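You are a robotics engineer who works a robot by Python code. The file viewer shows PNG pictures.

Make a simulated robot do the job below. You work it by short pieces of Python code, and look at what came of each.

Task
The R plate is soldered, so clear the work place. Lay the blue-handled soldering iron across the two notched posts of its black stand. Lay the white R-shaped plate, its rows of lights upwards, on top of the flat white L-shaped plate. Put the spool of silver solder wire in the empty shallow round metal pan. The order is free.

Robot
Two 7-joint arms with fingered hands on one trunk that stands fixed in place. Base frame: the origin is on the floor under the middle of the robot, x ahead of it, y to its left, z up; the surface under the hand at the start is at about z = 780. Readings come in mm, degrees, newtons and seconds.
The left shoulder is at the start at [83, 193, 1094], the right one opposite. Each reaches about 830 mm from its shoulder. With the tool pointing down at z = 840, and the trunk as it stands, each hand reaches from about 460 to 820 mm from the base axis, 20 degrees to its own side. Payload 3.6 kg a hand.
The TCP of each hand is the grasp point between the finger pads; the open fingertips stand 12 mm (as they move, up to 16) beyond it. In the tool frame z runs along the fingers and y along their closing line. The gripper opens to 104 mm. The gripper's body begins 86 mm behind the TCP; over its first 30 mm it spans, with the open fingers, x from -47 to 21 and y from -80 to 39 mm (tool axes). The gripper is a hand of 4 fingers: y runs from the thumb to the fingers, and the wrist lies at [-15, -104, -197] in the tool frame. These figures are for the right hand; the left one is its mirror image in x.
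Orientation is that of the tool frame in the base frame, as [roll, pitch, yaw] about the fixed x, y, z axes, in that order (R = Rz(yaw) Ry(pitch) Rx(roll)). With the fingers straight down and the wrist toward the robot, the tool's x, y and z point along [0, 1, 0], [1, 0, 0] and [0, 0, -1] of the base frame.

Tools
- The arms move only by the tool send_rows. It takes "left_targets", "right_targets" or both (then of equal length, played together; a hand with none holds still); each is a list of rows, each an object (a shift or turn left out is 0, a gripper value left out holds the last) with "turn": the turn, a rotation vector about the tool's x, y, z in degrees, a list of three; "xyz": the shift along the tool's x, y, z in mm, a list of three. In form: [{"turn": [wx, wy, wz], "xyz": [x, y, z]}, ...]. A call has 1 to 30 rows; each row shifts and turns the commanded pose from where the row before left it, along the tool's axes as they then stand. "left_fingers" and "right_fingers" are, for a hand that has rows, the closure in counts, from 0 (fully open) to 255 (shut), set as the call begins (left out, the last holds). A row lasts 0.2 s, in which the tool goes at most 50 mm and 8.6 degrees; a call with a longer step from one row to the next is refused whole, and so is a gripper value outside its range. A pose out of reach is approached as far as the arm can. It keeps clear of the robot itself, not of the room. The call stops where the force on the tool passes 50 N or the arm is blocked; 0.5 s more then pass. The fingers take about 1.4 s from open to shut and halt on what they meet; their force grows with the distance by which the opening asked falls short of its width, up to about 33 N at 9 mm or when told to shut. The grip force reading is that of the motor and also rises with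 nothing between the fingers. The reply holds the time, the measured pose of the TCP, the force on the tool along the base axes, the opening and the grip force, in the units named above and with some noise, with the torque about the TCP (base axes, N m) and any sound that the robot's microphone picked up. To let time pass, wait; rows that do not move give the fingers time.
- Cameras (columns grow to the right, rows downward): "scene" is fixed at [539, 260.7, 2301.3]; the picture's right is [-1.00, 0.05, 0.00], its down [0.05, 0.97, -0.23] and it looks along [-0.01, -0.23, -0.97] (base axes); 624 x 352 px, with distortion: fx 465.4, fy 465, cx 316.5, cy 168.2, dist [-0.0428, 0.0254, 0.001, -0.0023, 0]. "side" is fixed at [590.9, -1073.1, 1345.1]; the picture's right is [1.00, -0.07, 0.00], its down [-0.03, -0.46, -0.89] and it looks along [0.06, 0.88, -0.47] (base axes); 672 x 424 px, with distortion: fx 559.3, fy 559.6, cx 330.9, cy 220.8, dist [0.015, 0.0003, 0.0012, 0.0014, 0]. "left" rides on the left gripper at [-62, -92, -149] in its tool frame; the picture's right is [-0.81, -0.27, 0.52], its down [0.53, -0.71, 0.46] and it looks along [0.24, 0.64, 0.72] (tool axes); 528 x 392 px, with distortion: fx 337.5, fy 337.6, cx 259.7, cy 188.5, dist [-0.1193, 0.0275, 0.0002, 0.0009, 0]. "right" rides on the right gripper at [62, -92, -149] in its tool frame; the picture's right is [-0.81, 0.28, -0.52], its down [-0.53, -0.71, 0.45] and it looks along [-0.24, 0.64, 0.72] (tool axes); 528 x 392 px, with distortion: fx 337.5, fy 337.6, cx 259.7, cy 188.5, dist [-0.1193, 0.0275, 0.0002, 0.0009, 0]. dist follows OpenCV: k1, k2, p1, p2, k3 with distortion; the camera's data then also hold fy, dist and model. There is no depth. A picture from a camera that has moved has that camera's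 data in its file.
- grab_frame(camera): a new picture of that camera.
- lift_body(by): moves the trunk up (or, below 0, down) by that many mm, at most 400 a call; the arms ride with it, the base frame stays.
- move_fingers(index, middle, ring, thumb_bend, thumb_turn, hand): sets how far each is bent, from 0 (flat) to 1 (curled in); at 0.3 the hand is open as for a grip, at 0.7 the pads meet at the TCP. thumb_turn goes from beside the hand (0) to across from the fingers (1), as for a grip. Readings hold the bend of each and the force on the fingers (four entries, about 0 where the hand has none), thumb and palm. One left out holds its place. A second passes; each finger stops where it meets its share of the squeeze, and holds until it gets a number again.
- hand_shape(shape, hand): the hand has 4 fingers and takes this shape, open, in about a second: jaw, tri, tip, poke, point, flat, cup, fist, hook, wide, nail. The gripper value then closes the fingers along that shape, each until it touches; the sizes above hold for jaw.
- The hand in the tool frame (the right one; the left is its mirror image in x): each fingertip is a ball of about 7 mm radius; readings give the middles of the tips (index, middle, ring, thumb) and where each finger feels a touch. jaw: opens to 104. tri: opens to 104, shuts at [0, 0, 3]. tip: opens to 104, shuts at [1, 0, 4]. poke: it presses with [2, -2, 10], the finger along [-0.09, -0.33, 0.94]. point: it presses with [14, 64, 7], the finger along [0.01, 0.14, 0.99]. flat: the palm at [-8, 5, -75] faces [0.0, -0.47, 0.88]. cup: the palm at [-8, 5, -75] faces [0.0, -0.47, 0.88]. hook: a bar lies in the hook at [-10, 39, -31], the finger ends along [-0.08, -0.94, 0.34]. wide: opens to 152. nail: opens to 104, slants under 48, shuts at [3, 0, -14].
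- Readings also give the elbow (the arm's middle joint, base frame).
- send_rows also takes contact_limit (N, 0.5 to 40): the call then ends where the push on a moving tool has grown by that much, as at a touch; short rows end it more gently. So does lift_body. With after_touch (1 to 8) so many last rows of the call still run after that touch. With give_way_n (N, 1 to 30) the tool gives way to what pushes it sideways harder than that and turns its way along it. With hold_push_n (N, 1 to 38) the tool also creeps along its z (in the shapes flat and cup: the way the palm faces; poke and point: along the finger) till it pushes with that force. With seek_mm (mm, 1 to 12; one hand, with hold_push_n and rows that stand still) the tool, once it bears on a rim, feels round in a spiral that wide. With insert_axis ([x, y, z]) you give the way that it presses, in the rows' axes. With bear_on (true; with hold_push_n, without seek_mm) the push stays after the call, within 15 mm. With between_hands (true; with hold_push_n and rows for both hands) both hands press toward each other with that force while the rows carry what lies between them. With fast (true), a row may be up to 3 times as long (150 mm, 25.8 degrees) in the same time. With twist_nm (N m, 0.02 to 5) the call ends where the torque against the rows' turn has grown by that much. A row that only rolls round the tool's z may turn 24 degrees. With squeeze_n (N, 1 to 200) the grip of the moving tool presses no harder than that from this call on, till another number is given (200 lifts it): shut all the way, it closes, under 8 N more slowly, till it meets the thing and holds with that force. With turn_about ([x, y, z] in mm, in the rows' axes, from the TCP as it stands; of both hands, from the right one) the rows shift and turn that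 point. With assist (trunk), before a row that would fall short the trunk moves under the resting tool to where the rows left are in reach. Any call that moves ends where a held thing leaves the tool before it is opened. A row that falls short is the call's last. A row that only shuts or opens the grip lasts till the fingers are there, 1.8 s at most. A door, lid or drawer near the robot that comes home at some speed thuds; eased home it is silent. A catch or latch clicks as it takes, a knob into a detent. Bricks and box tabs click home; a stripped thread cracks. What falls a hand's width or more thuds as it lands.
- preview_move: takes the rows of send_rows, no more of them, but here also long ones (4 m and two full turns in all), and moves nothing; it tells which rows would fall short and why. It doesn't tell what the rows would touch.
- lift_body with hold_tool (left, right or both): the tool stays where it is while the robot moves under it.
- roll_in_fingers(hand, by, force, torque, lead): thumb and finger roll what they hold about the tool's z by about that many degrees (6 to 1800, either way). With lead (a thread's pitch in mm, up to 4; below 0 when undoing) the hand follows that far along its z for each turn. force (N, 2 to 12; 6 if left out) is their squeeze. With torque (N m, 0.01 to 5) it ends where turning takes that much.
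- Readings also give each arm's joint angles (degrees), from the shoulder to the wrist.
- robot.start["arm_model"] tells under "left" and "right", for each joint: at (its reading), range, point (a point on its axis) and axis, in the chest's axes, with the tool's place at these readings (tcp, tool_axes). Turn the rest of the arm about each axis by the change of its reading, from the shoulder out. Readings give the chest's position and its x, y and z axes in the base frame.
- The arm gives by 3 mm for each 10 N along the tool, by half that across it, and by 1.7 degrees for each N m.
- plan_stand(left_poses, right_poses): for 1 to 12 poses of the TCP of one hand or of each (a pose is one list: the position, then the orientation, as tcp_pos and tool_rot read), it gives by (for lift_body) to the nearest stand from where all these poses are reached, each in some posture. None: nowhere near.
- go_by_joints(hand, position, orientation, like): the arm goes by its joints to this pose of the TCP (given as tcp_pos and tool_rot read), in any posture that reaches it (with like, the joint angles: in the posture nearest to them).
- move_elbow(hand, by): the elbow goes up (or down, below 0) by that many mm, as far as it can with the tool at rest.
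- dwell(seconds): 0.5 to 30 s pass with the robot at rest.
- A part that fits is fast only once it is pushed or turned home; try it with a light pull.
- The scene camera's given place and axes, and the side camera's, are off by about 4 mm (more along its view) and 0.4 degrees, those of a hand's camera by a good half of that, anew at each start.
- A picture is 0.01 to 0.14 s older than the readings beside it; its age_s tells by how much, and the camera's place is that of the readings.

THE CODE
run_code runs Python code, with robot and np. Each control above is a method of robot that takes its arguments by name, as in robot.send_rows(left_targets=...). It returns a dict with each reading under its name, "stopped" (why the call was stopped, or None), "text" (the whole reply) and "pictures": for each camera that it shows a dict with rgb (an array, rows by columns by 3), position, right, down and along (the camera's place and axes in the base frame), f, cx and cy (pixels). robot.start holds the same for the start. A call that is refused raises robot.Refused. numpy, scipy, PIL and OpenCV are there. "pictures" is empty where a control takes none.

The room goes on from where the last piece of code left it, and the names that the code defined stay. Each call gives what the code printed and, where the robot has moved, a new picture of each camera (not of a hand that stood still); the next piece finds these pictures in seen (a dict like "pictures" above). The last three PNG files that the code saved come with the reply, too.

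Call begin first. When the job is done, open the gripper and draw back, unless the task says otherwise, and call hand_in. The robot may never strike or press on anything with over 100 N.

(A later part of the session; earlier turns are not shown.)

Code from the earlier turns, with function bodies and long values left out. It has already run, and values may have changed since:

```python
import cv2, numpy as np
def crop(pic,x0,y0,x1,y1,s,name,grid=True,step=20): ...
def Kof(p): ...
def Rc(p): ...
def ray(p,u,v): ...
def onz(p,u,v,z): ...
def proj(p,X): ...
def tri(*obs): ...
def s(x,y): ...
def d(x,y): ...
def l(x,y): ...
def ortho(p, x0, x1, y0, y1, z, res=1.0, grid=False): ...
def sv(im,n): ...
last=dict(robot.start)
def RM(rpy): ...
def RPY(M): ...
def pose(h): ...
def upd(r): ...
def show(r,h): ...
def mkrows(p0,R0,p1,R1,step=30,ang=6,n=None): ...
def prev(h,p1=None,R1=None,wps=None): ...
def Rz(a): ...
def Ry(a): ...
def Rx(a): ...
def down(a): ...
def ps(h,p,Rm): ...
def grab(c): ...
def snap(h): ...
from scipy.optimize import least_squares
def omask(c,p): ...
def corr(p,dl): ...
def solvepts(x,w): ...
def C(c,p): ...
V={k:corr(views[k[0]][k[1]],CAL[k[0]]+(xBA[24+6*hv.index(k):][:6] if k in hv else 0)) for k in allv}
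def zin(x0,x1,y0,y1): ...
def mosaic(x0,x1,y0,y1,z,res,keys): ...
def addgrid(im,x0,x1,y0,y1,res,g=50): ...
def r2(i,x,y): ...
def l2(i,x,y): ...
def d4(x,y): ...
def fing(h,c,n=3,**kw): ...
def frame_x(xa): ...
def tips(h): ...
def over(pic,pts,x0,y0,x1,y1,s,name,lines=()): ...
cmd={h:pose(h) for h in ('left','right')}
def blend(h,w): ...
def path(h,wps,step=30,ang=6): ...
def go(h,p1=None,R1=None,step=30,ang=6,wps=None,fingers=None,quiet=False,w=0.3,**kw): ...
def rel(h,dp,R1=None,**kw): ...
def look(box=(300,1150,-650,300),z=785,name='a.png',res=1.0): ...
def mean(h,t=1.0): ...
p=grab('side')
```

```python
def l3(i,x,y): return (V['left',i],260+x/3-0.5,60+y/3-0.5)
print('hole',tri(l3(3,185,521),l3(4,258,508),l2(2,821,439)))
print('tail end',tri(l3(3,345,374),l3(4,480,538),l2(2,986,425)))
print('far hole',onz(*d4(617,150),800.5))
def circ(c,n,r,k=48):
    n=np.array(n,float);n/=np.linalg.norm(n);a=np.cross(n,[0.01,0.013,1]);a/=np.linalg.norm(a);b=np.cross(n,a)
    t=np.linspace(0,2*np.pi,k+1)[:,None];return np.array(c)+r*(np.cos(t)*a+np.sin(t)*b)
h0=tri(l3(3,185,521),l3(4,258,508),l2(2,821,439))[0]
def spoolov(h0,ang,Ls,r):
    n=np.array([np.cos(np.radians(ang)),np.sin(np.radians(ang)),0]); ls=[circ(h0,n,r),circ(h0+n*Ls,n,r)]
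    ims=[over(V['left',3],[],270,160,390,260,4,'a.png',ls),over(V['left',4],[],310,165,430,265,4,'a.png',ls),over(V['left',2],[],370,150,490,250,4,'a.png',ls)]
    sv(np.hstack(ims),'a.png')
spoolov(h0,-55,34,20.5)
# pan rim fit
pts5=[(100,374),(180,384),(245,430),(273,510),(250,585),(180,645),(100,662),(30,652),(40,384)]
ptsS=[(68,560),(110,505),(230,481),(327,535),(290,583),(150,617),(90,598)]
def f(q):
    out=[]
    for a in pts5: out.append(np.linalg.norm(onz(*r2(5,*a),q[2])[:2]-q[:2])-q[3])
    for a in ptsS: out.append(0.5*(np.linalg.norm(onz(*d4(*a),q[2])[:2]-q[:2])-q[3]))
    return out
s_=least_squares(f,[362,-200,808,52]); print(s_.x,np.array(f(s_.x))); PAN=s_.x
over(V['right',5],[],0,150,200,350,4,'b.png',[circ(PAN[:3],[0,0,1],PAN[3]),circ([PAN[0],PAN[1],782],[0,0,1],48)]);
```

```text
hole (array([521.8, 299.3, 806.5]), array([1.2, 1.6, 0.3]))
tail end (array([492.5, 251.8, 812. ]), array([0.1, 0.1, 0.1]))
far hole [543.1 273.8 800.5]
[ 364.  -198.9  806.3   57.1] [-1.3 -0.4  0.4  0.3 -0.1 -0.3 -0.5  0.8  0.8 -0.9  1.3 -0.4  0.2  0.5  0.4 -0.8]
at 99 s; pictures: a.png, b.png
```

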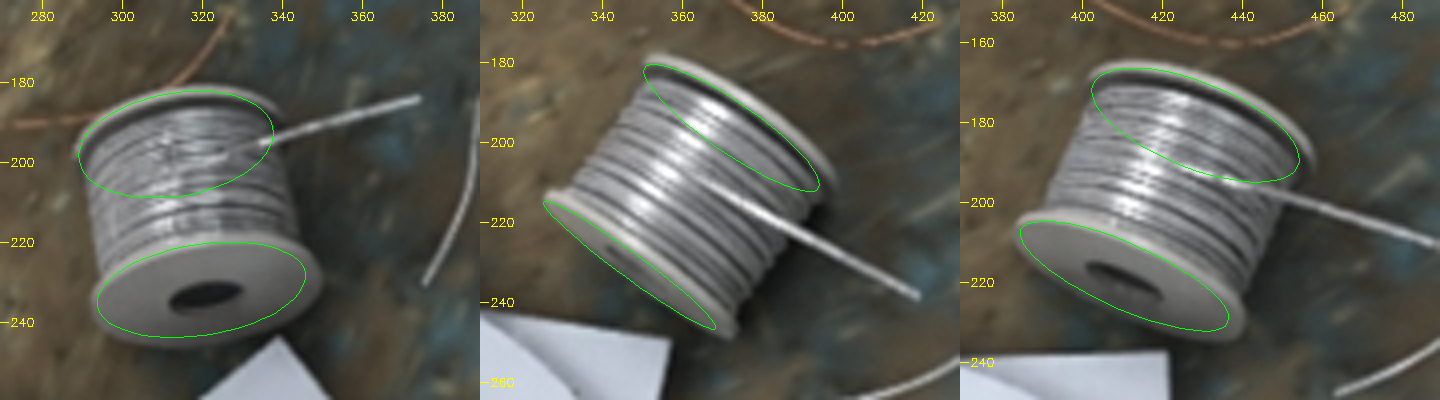

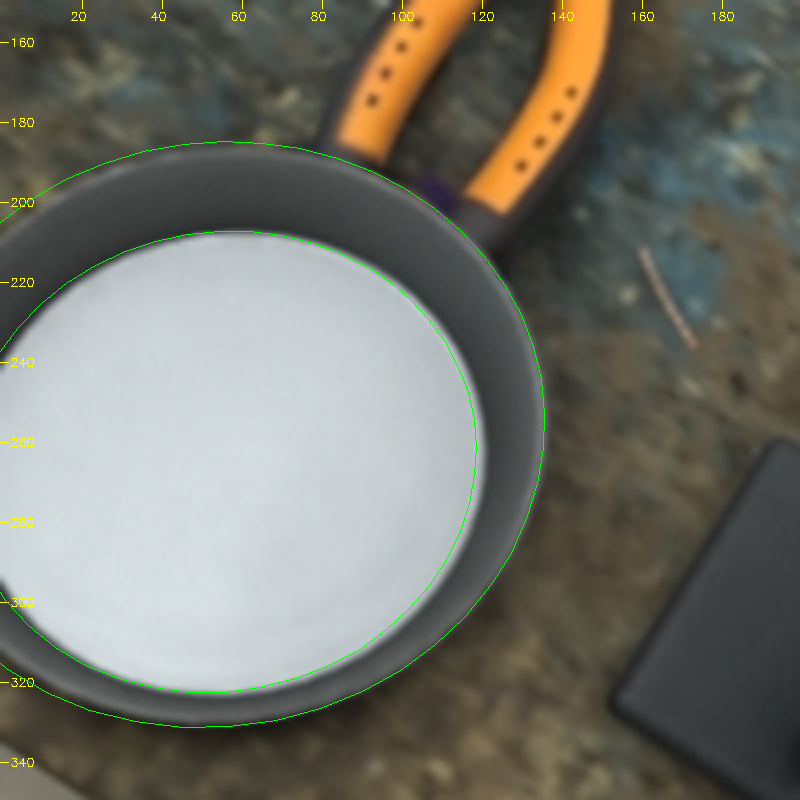

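```python
print(onz(*l3(3,185,521),801.8),onz(*l2(2,821,439),801.8),onz(*d4(617,150),801.8))
h0=(onz(*l3(3,185,521),801.8)+onz(*l2(2,821,439),801.8))/2
spoolov(h0,-55,35,22.5)
n=np.array([np.cos(np.radians(-55)),np.sin(np.radians(-55)),0]); SP=h0+17.5*n; print(SP)
cmd['left']=pose('left')
prev('left',wps=[(SP+[0,0,120],down(-55)),(SP+[0,0,3],down(-55)),(SP+[0,0,100],down(-55)),([430,50,900],down(-70)),([364,-199,890],down(-75)),([364,-199,806],down(-75))])
```

```text
[523.  298.4 801.8] [523.6 298.9 801.8] [543.2 270.6 801.8]
[533.4 284.3 801.8]
every row is in reach
left fingertips at the last pose, as now bent (base frame): [[375.0, -257.0, 804.0], [392.0, -253.0, 803.0], [409.0, -250.0, 807.0], [351.0, -142.0, 805.0]]
at 99 s; pictures: scene, side, a.png
```

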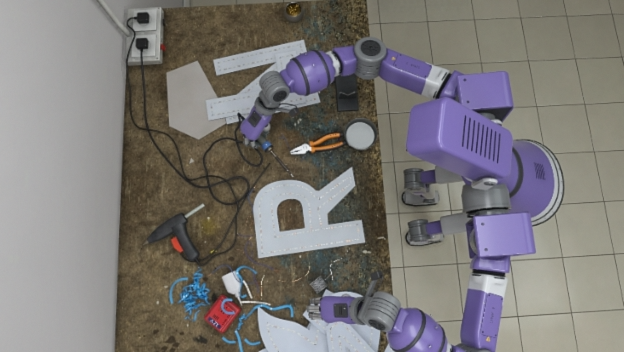

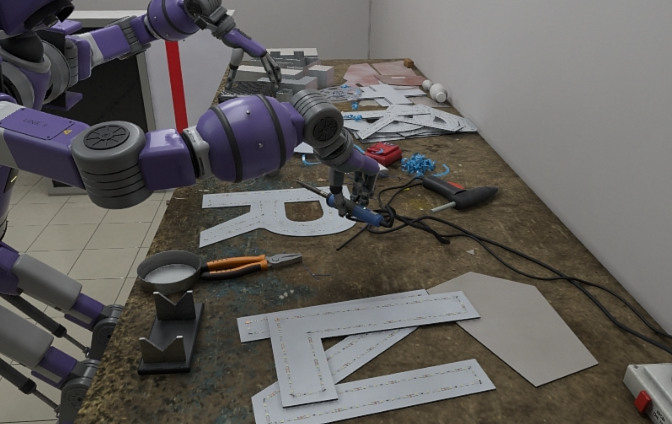

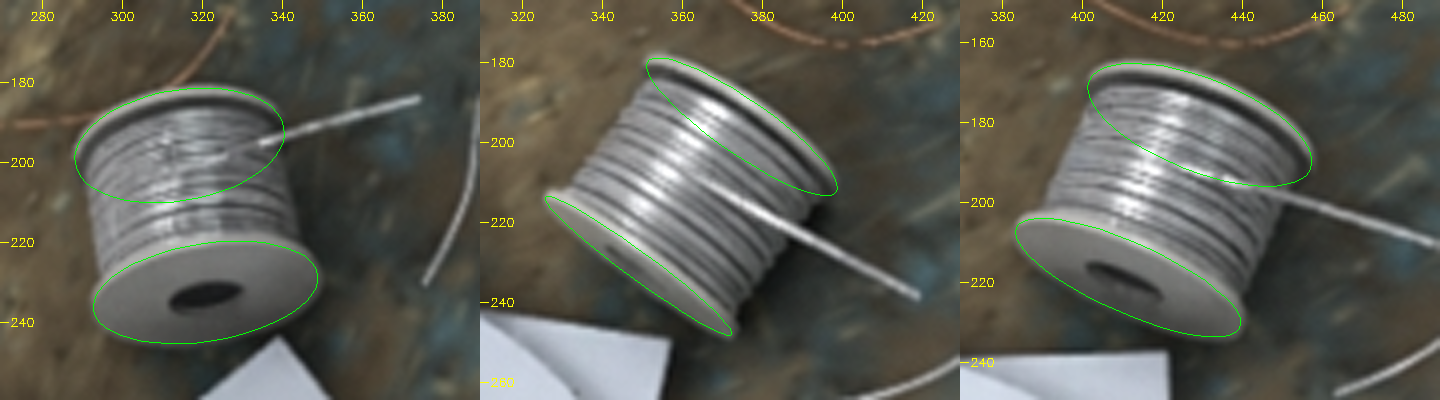

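```python
upd(robot.hand_shape(shape='tri',hand='left')); fing('left',118,1); print(last['left_opening'],last['left_fingertips'])
go('left',SP+[0,0,110],down(-55)); print(last['left_elbow'])
go('left',SP+[0,0,50],step=15)
r=go('left',SP+[0,0,11],step=5,contact_limit=3)
p=C('left',grab('left')); over(p,list(tips('left')),130,120,400,392,3,'a.png',[circ(h0,n,22.5),circ(h0+35*n,n,22.5)]); print(tips('left'),last['left_elbow'])
```

```text
54.7 [[-9.5, 35.3, 4.3], [8.2, 35.2, 3.3], [25.0, -6.4, -54.5], [0.3, -34.9, 2.9]]
t 104.0 stop None | left [535.0, 283.1, 912.8] [-179.6, -0.1, 35.0] F [0.9, -0.5, -1.2] T [0.02, 0.04, 0.01] open 55.0 grip 0.1 ff [0.1, 0.0, 0.1, 0.0, 0.0, 0.0]
[220.9, 473.3, 1051.7]
t 105.3 stop None | left [532.5, 283.6, 852.3] [-179.6, 0.0, 35.2] F [-0.6, -0.9, -0.1] T [-0.03, 0.02, 0.04] open 55.0 grip 0.1 ff [0.1, 0.1, 0.1, 0.0, 0.1, 0.1]
t 107.3 stop None | left [533.6, 286.1, 812.7] [-179.6, 0.0, 35.2] F [-0.5, 0.1, 0.3] T [-0.01, -0.03, 0.01] open 55.0 grip 0.0 ff [0.0, 0.1, 0.0, 0.0, 0.0, 0.0]
[[546.2 251.8 808.2]
 [560.6 262.1 809.2]
 [550.6 305.4 867.2]
 [512.6 315.7 809.5]] [213.4, 472.7, 1029.4]
at 107 s; pictures: scene, left, side, a.png
```

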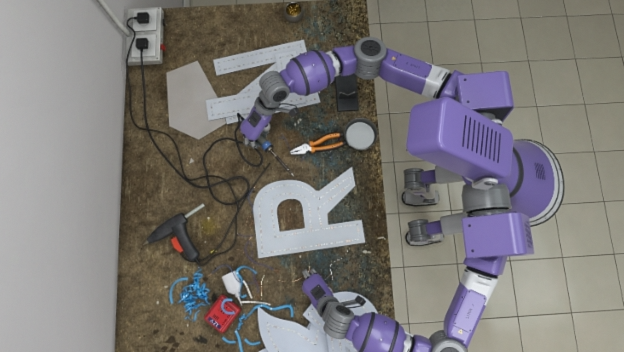

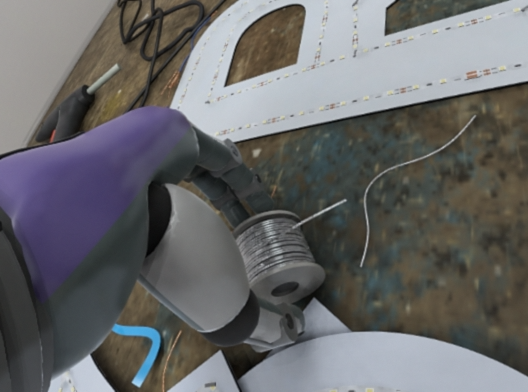

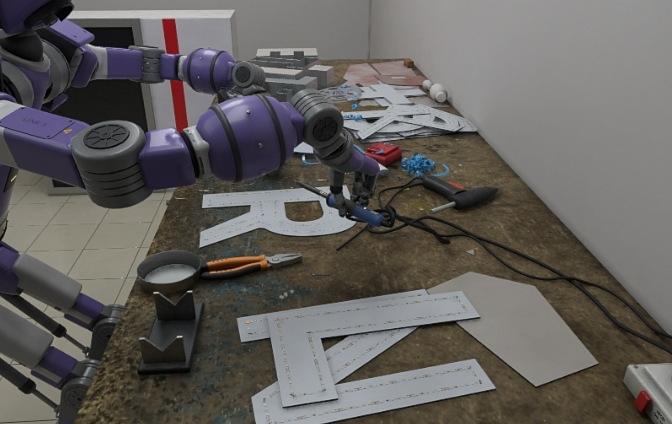

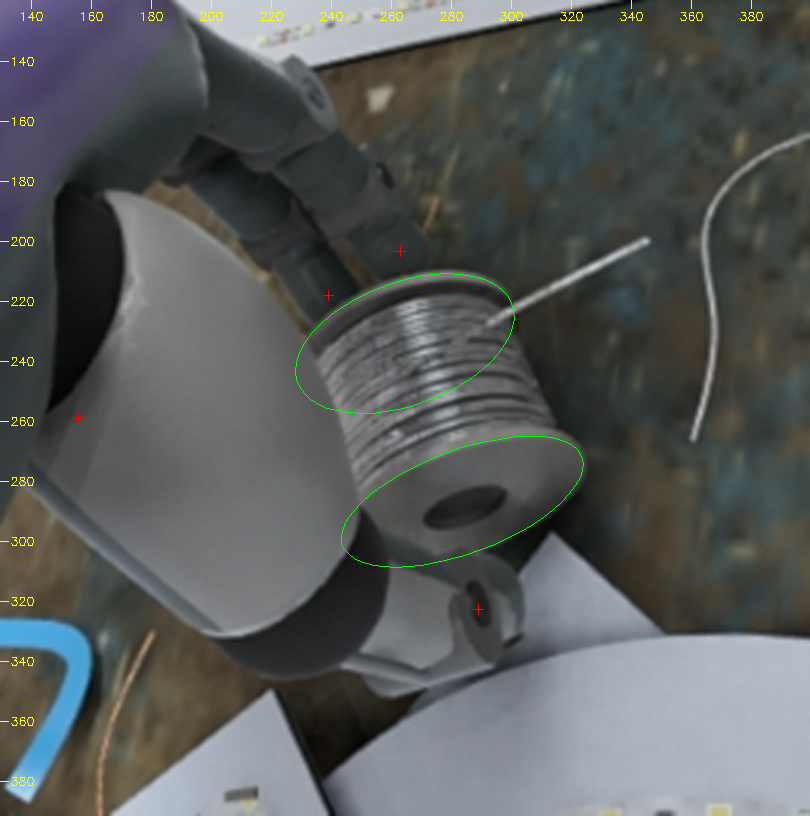

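```python
rel('left',[0,-1,0],quiet=True)
r=fing('left',255,5,squeeze_n=12); show(r,'left'); print(r.get('left_touch'))
PgS=pose('left')
rel('left',[0,0,20],step=4); mean('left')
p=C('left',grab('left')); crop(p,130,120,400,392,3,'a.png');
```

```text
t 110.2 stop None | left [533.9, 284.6, 813.6] [-179.7, -0.1, 35.2] F [-0.1, -0.4, 0.7] T [-0.05, -0.02, 0.04] open 29.7 grip 11.9 ff [5.8, 5.7, 0.0, 0.1, 11.2, 0.0]
[[-8.5, 16.9, 3.7], [9.1, 16.8, 4.0], None, [0.1, -19.2, 2.7]]
t 111.7 stop None | left [535.1, 284.0, 832.1] [-179.6, 0.0, 35.2] F [-0.4, 0.5, -1.5] T [0.0, -0.02, 0.02] open 29.5 grip 12.0 ff [5.7, 5.5, 0.0, 0.0, 11.3, 0.0]
mean [0.11, -0.1, -1.25] [0.05, 0.0, 0.02] [5.7, 5.5, 0.0, 0.0, 11.2, 0.0] 29.5
at 113 s; pictures: scene, left, side, a.png
```

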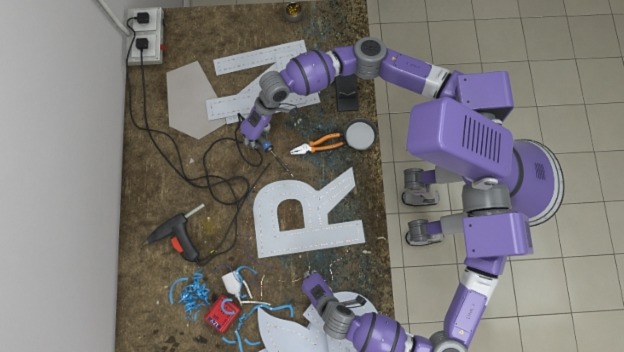

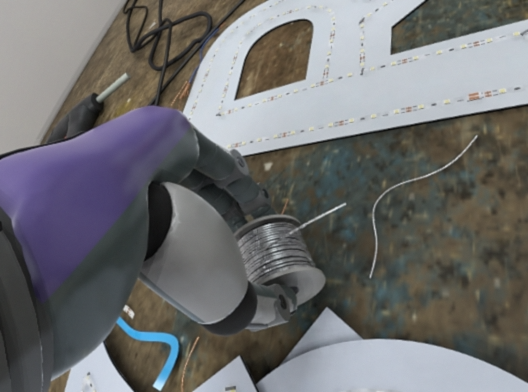

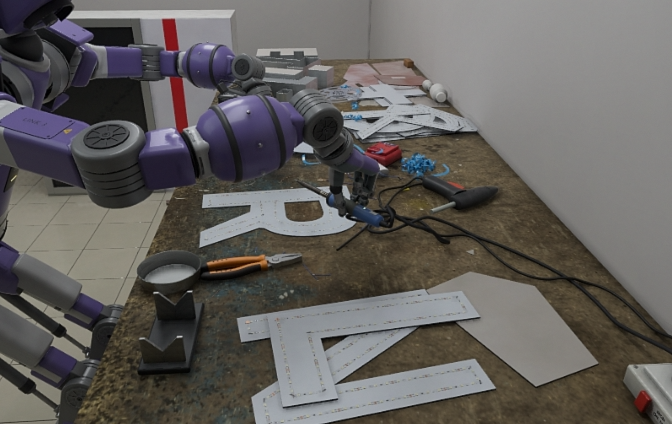

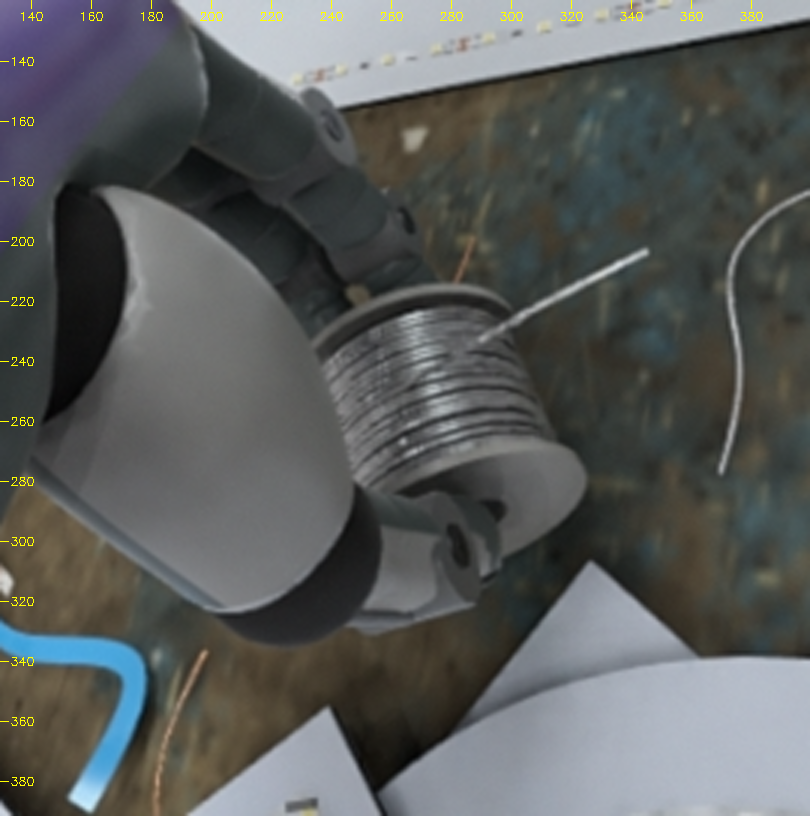

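```python
go('left',wps=[(SP+[0,0,90],down(-55)),([430,50,890],down(-70))],step=22,ang=4); print(last['left_elbow'],last['left_joint angles'])
go('left',[369,-197,870],down(-75),step=20,ang=4); print(last['left_elbow'],last['left_joint angles'])
p=C('left',grab('left')); over(p,[],130,120,528,392,3,'a.png',[circ(PAN[:3],[0,0,1],PAN[3])]);
```

```text
t 116.1 stop None | left [430.3, 51.8, 891.3] [179.6, 0.0, 20.0] F [0.8, -0.1, -0.5] T [0.0, -0.02, 0.02] open 28.7 grip 11.9 ff [5.4, 6.0, 0.0, 0.0, 11.3, 0.0]
[293.6, 413.1, 1019.8] [100.4, 49.6, -64.7, 125.8, 81.2, -67.2, 2.1]
t 119.2 stop None | left [368.6, -197.4, 871.9] [179.7, 0.0, 15.1] F [0.7, -0.8, -2.3] T [0.03, 0.03, -0.02] open 28.5 grip 12.0 ff [5.6, 5.6, 0.0, 0.0, 11.3, 0.1]
[379.9, 187.4, 998.3] [103.3, 4.3, -77.8, 109.3, 58.4, -72.2, 26.0]
at 119 s; pictures: scene, left, side, a.png
```

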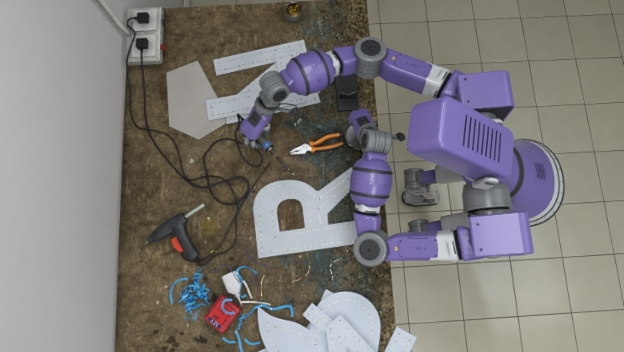

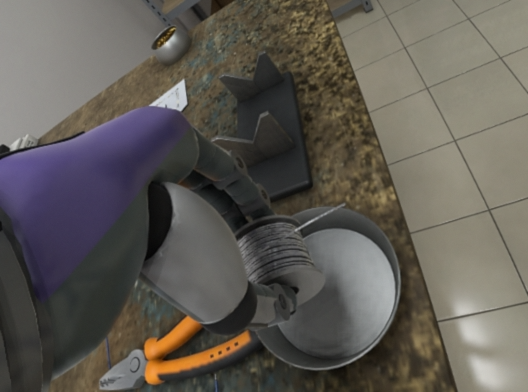

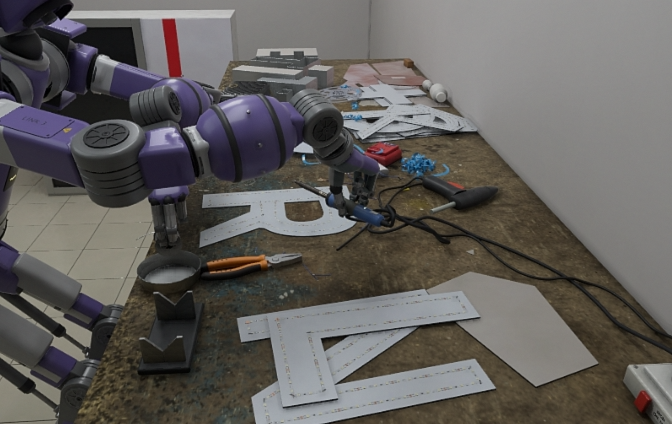

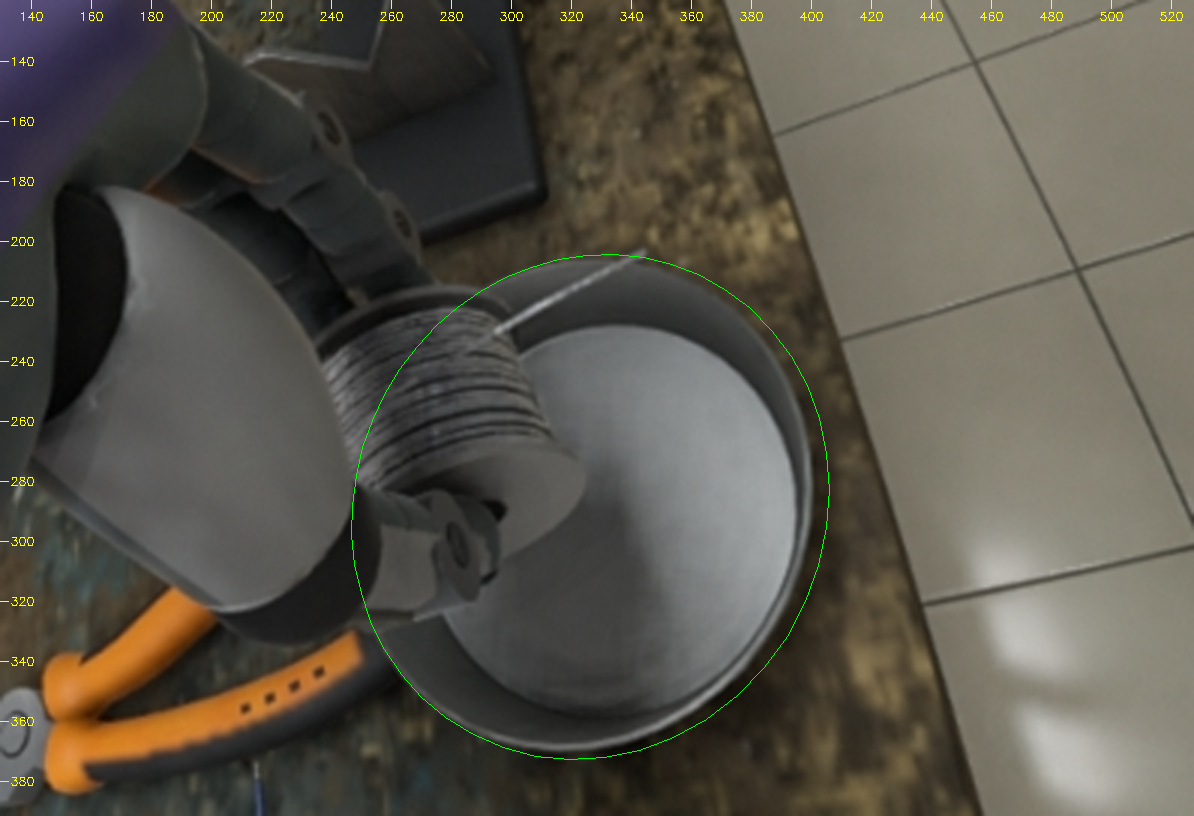

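```python
go('left',[370,-198,828],step=10)
r=go('left',[370,-198,810],step=1.5,contact_limit=2); mean('left')
print(last['left_tcp_pos'],last['left_elbow'])
p=C('left',grab('left')); crop(p,130,120,528,392,3,'a.png');
```

```text
t 120.6 stop None | left [367.8, -198.3, 828.5] [179.6, 0.0, 15.1] F [0.1, -0.2, -1.8] T [0.0, 0.01, -0.02] open 28.5 grip 12.1 ff [5.6, 6.1, 0.0, 0.0, 11.6, 0.1]
t 123.2 stop stopped in row 10 (left hand): the force on the tool changed by as much as was asked; the commanded pose now lies on the row's line, as far along as the tool got | left [369.8, -197.7, 817.5] [-179.9, -0.2, 15.1] F [0.0, 0.5, 1.1] T [-0.05, -0.01, 0.02] open 28.3 grip 11.6 ff [5.7, 6.3, 0.0, 0.0, 11.8, 0.1]
mean [0.1, -0.15, 0.64] [-0.03, -0.02, -0.03] [5.8, 6.3, 0.0, 0.0, 11.8, 0.1] 28.3
[369.9, -197.6, 817.5] [372.0, 192.9, 969.5]
at 124 s; pictures: scene, left, side, a.png
```

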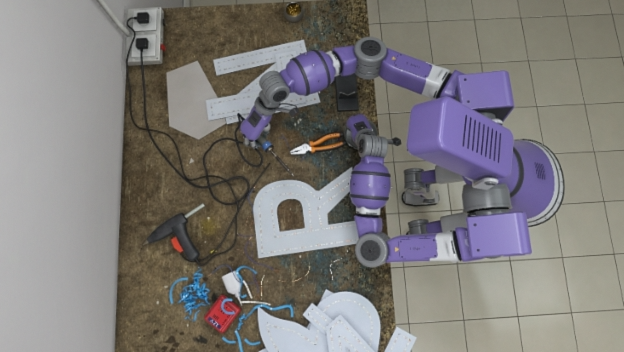

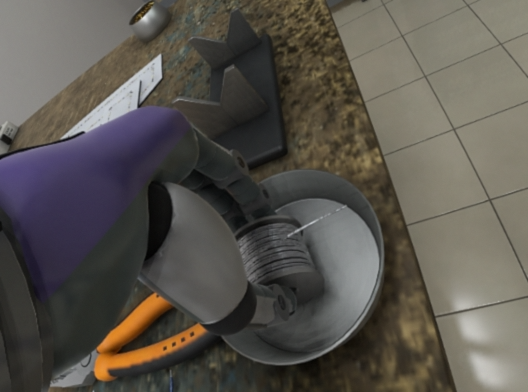

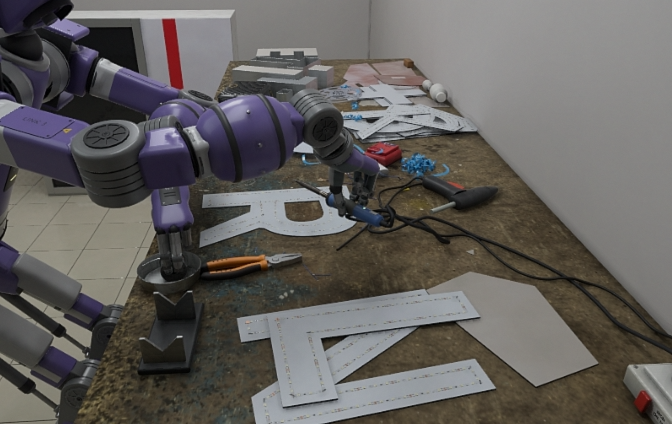

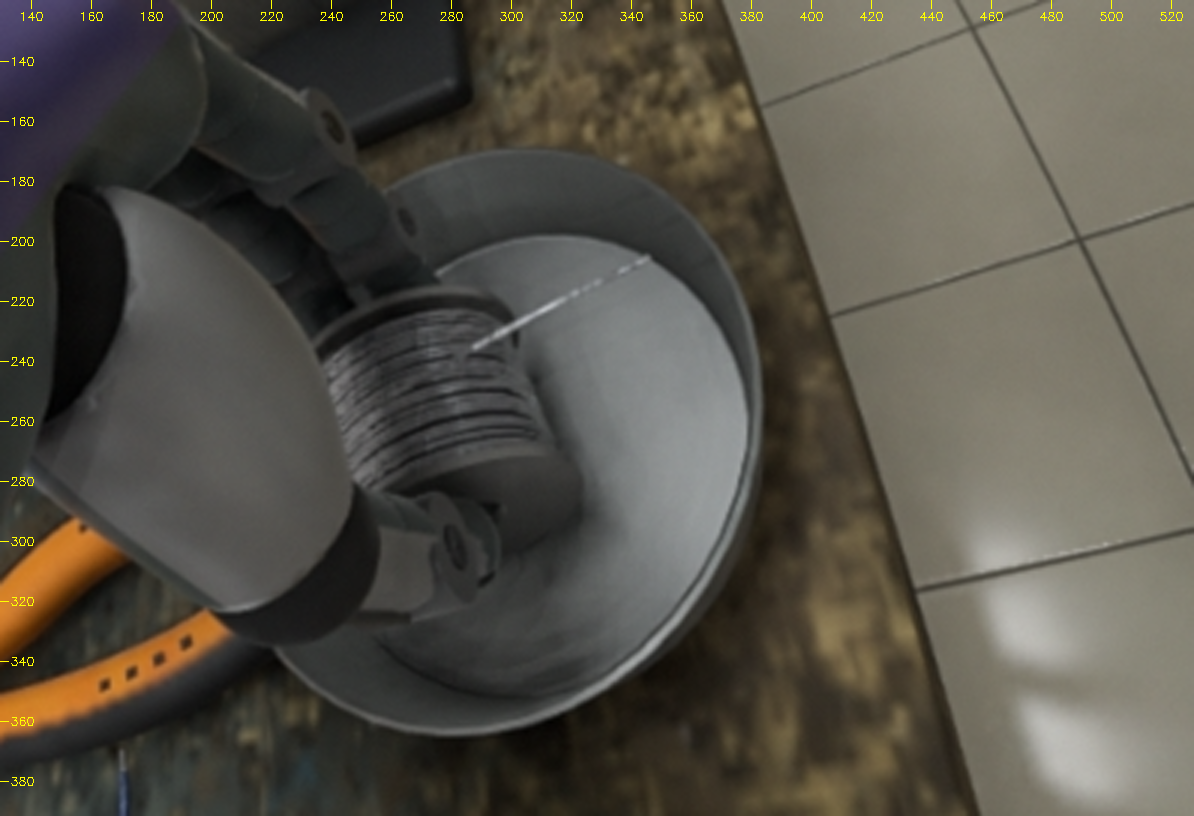

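```python
r=fing('left',128,4); show(r,'left')
rel('left',[0,0,70],step=8)
p=C('left',grab('left')); crop(p,130,120,528,392,3,'a.png')
go('left',[450,80,930],down(-45),step=25,ang=5);
```

```text
t 126.1 stop None | left [369.9, -197.6, 817.4] [-179.8, -0.1, 15.1] F [-0.6, 0.4, 0.2] T [0.02, 0.0, 0.0] open 51.6 grip 0.1 ff [0.1, 0.0, 0.0, 0.0, 0.0, 0.0]
t 128.4 stop None | left [372.1, -197.2, 888.5] [-179.8, -0.1, 15.1] F [0.2, -1.1, 0.3] T [-0.02, 0.01, 0.0] open 51.6 grip 0.0 ff [0.0, 0.0, 0.1, 0.1, 0.0, 0.0]
t 131.3 stop None | left [451.0, 80.5, 928.7] [179.5, 0.3, 44.5] F [0.0, 0.4, 0.4] T [0.0, -0.01, -0.03] open 51.6 grip 0.1 ff [0.1, 0.0, 0.0, 0.0, 0.0, 0.0]
at 131 s; pictures: scene, left, side, a.png
```

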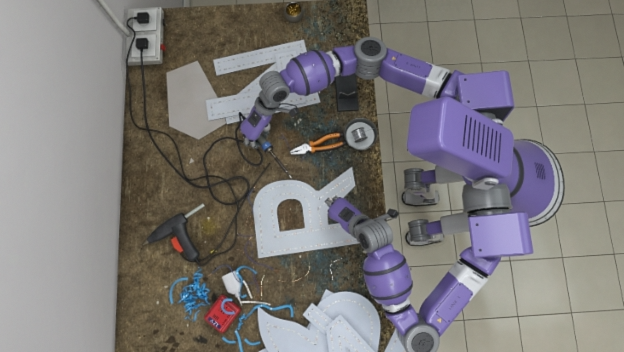

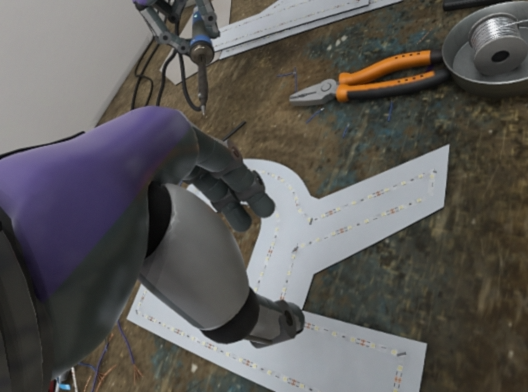

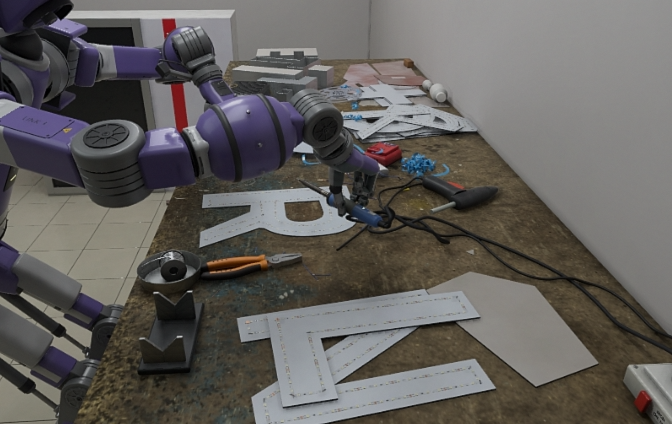

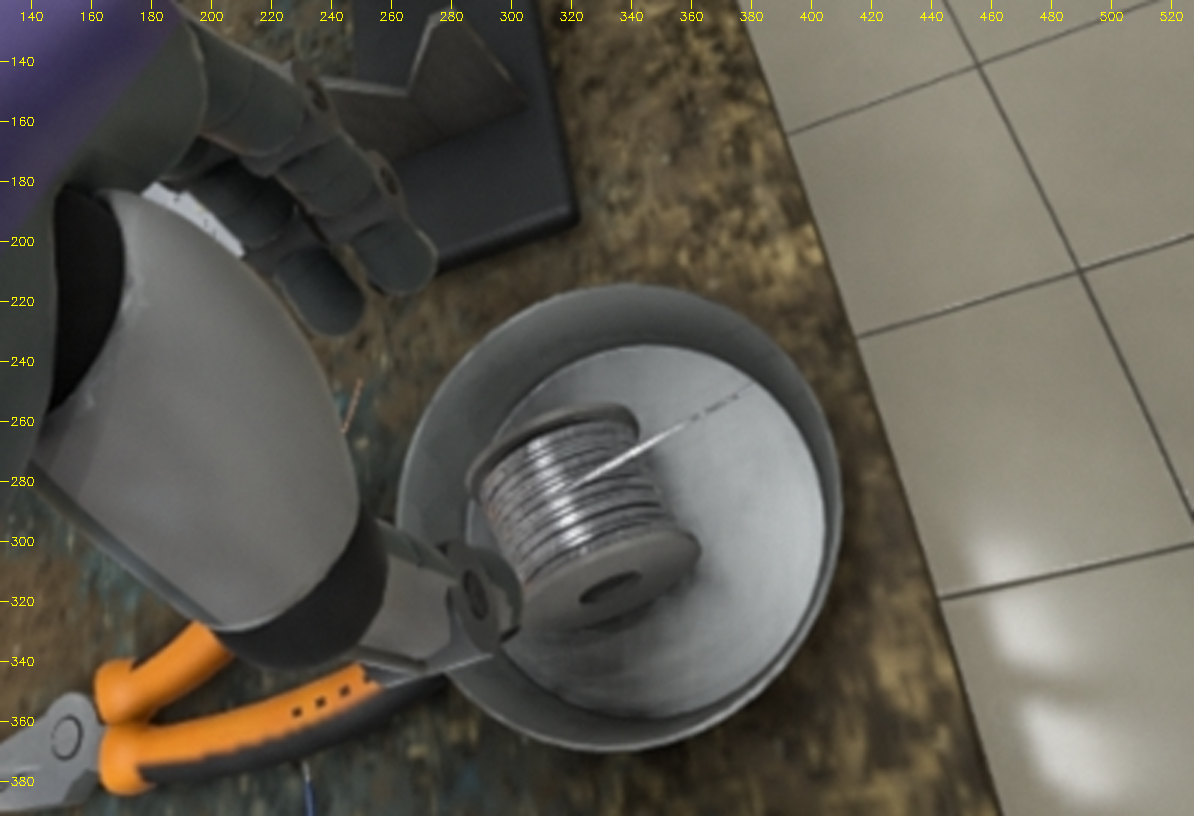

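```python
o2=lambda pts:np.array([[830-r*0.5,350-c*0.5] for c,r in pts])
Rout=o2([(318,217),(640,192),(700,205),(765,245),(803,305),(819,380),(818,470),(795,545),(740,610),(737,630),(887,859),(757,872),(581,677),(510,677),(527,896),(380,908)])
Rhole=o2([(482,360),(620,346),(660,360),(685,395),(693,440),(688,480),(660,510),(620,517),(495,524)])
Lpoly=np.array([[950-r*0.5,-200-c*0.5] for c,r in [(166,144),(314,124),(385,647),(637,617),(656,765),(255,816)]])
Npoly=np.array([[950-r*0.5,-200-c*0.5] for c,r in [(133,273),(255,250),(345,345),(572,622),(493,207),(613,181),(740,829),(607,856),(300,480),(378,892),(257,915)]])
def cent(Pn):
    x,y=Pn.T;x1,y1=np.roll(x,-1),np.roll(y,-1);c=x*y1-x1*y;A=c.sum()/2
    return abs(A),np.array([((x+x1)*c).sum(),((y+y1)*c).sum()])/(6*A)
A1,c1=cent(Rout);A2,c2=cent(Rhole);RC=(A1*c1-A2*c2)/(A1-A2);print(A1-A2,RC,cent(Lpoly),Lpoly)
fing('left',38,1); print(last['left_opening'],last['left_fingertips'])
go('left',wps=[([530,68,900],down(2)),([530,68,820],down(2))],step=20,ang=5)
r=go('left',[530,68,797],step=8)
r=go('left',[530,68,783],step=1,contact_limit=4); mean('left'); print(tips('left'),last.get('left_touch'))
p=C('left',grab('left')); z3=lambda Q,z:np.c_[np.vstack([Q,Q[:1]]),np.full(len(Q)+1,z)]
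over(p,list(tips('left')),130,100,450,392,3,'a.png');
```

```text
61206.625 [567.2  66.1] (np.float64(35028.75), array([ 682.5, -374.6])) [[ 878.  -283. ]
 [ 888.  -357. ]
 [ 626.5 -392.5]
 [ 641.5 -518.5]
 [ 567.5 -528. ]
 [ 542.  -327.5]]
89.6 [[-9.1, 50.9, 4.2], [8.0, 50.4, 4.1], [25.7, -6.9, -57.0], [0.9, -51.7, 2.1]]
t 135.3 stop None | left [530.0, 68.6, 816.9] [180.0, 0.4, 92.0] F [0.5, 0.8, 0.2] T [0.02, 0.01, -0.04] open 90.0 grip 0.1 ff [0.1, 0.0, 0.0, 0.0, 0.1, 0.0]
t 136.3 stop None | left [530.4, 68.0, 795.9] [179.9, 0.3, 92.1] F [0.7, -0.2, 0.4] T [-0.01, -0.01, 0.02] open 90.0 grip 0.0 ff [0.0, 0.0, 0.0, 0.0, 0.0, 0.0]
t 138.7 stop stopped in row 9 (left hand): the force on the tool changed by as much as was asked; the commanded pose now lies on the row's line, as far along as the tool got | left [531.5, 66.5, 790.6] [179.9, 0.3, 91.9] F [-0.8, 0.2, 1.5] T [0.03, -0.08, 0.0] open 89.8 grip 0.1 ff [0.1, 1.1, 0.0, 0.1, 0.0, 0.1]
mean [0.03, -0.56, 1.89] [0.02, -0.12, 0.0] [0.0, 1.8, 0.1, 0.1, 0.0, 0.0] 90.5
[[581.   61.5 788.3]
 [581.4  78.2 789. ]
 [521.8  94.6 849.1]
 [478.1  68.1 790. ]] [None, [12.4, 54.3, 11.7], None, None]
at 140 s; pictures: scene, left, side, a.png
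```

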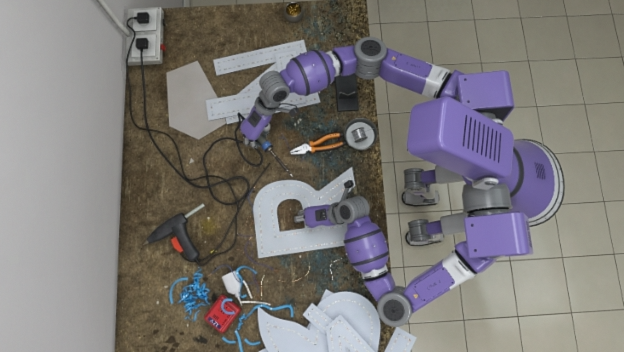

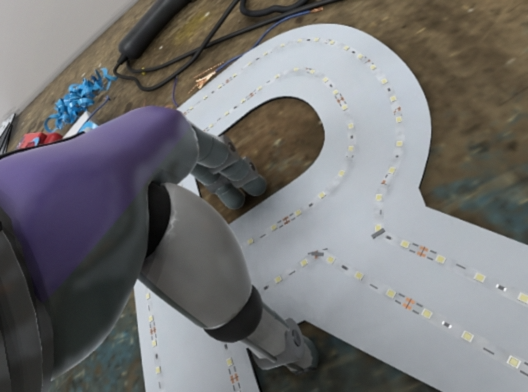

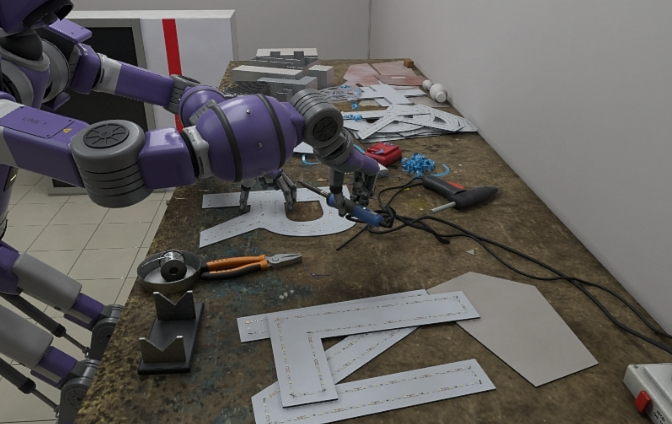

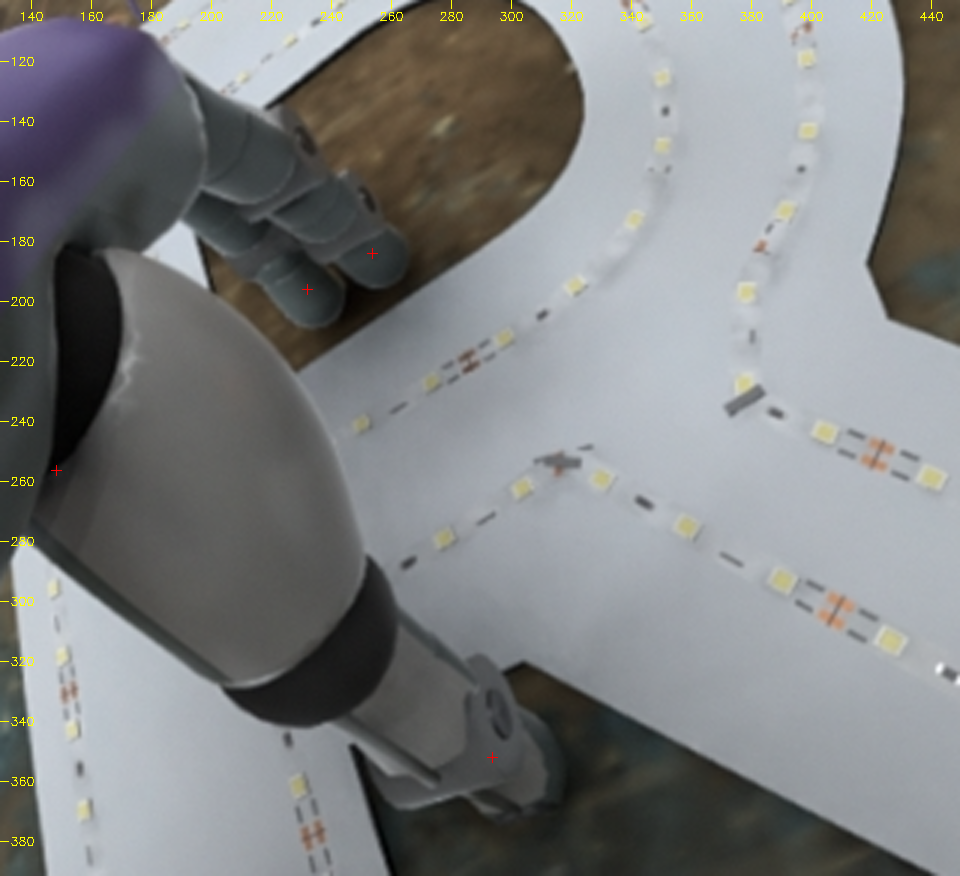

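```python
def st(h):
    print('  tips',last[h+'_fingertips'],'touch',last.get(h+'_touch'),'bend',last[h+'_bend'])
r=upd(robot.send_rows(left_targets=[{}]*6,hold_push_n=6)); show(r,'left'); st('left')
r=upd(robot.send_rows(left_targets=[{}]*10,left_fingers=255,squeeze_n=15,hold_push_n=6)); show(r,'left'); st('left')
cmd['left']=pose('left')
p=C('left',grab('left')); crop(p,130,100,450,392,3,'a.png')
rel('left',[0,0,10],step=2); st('left'); mean('left'); st('left')
p=C('left',grab('left')); crop(p,130,100,450,392,3,'b.png');
```

```text
t 141.4 stop None | left [531.5, 66.0, 791.1] [179.2, 0.2, 92.0] F [-0.5, 0.9, 6.0] T [0.11, -0.33, -0.05] open 85.7 grip 0.1 ff [0.1, 6.0, 0.0, 0.1, 0.0, 0.0]
  tips [[-9.1, 50.9, 4.2], [8.7, 51.2, 3.8], [25.7, -6.9, -57.0], [-0.6, -51.5, 2.0]] touch [None, [10.7, 51.9, 12.1], None, None] bend [0.36, 0.36, 0.95, 0.38, 0.98]
t 143.9 stop None | left [531.3, 66.1, 791.5] [179.6, 0.4, 92.1] F [1.7, 0.2, 6.6] T [0.01, -0.08, 0.0] open 68.4 grip 5.3 ff [2.1, 4.4, 0.0, 0.0, 4.3, 0.0]
  tips [[-10.0, 43.4, 3.9], [8.6, 42.7, 4.0], [24.5, -6.6, -59.0], [0.5, -42.7, 2.8]] touch [[-8.4, 38.7, 8.6], [11.5, 41.1, 10.3], None, [-0.9, -39.3, 7.5]] bend [0.43, 0.43, 0.97, 0.45, 0.99]
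t 145.4 stop None | left [529.9, 67.7, 798.7] [-179.7, 0.2, 91.9] F [-0.4, -0.3, -1.8] T [0.02, 0.06, -0.04] open 58.4 grip 14.4 ff [3.7, 6.3, 0.0, 0.0, 10.3, 0.0]
  tips [[-7.8, 36.5, 3.5], [9.1, 39.6, 3.6], [24.4, -4.6, -63.6], [0.1, -36.1, 3.4]] touch [[-12.6, 39.0, 12.3], [5.7, 38.5, 12.3], None, [6.2, -38.9, 10.7]] bend [0.47, 0.46, 1.0, 0.48, 1.0]
mean [-0.22, -0.14, -1.82] [0.01, 0.04, 0.01] [5.1, 7.4, 0.1, 0.0, 12.7, 0.1] 57.7
  tips [[-9.9, 35.8, 4.2], [8.2, 38.0, 3.7], [25.2, -4.3, -65.3], [0.7, -36.0, 2.5]] touch [[-13.4, 37.9, 12.0], [3.9, 38.0, 12.4], None, [6.6, -38.9, 11.4]] bend [0.47, 0.46, 1.0, 0.48, 1.0]
at 146 s; pictures: scene, left, side, a.png, b.png
```

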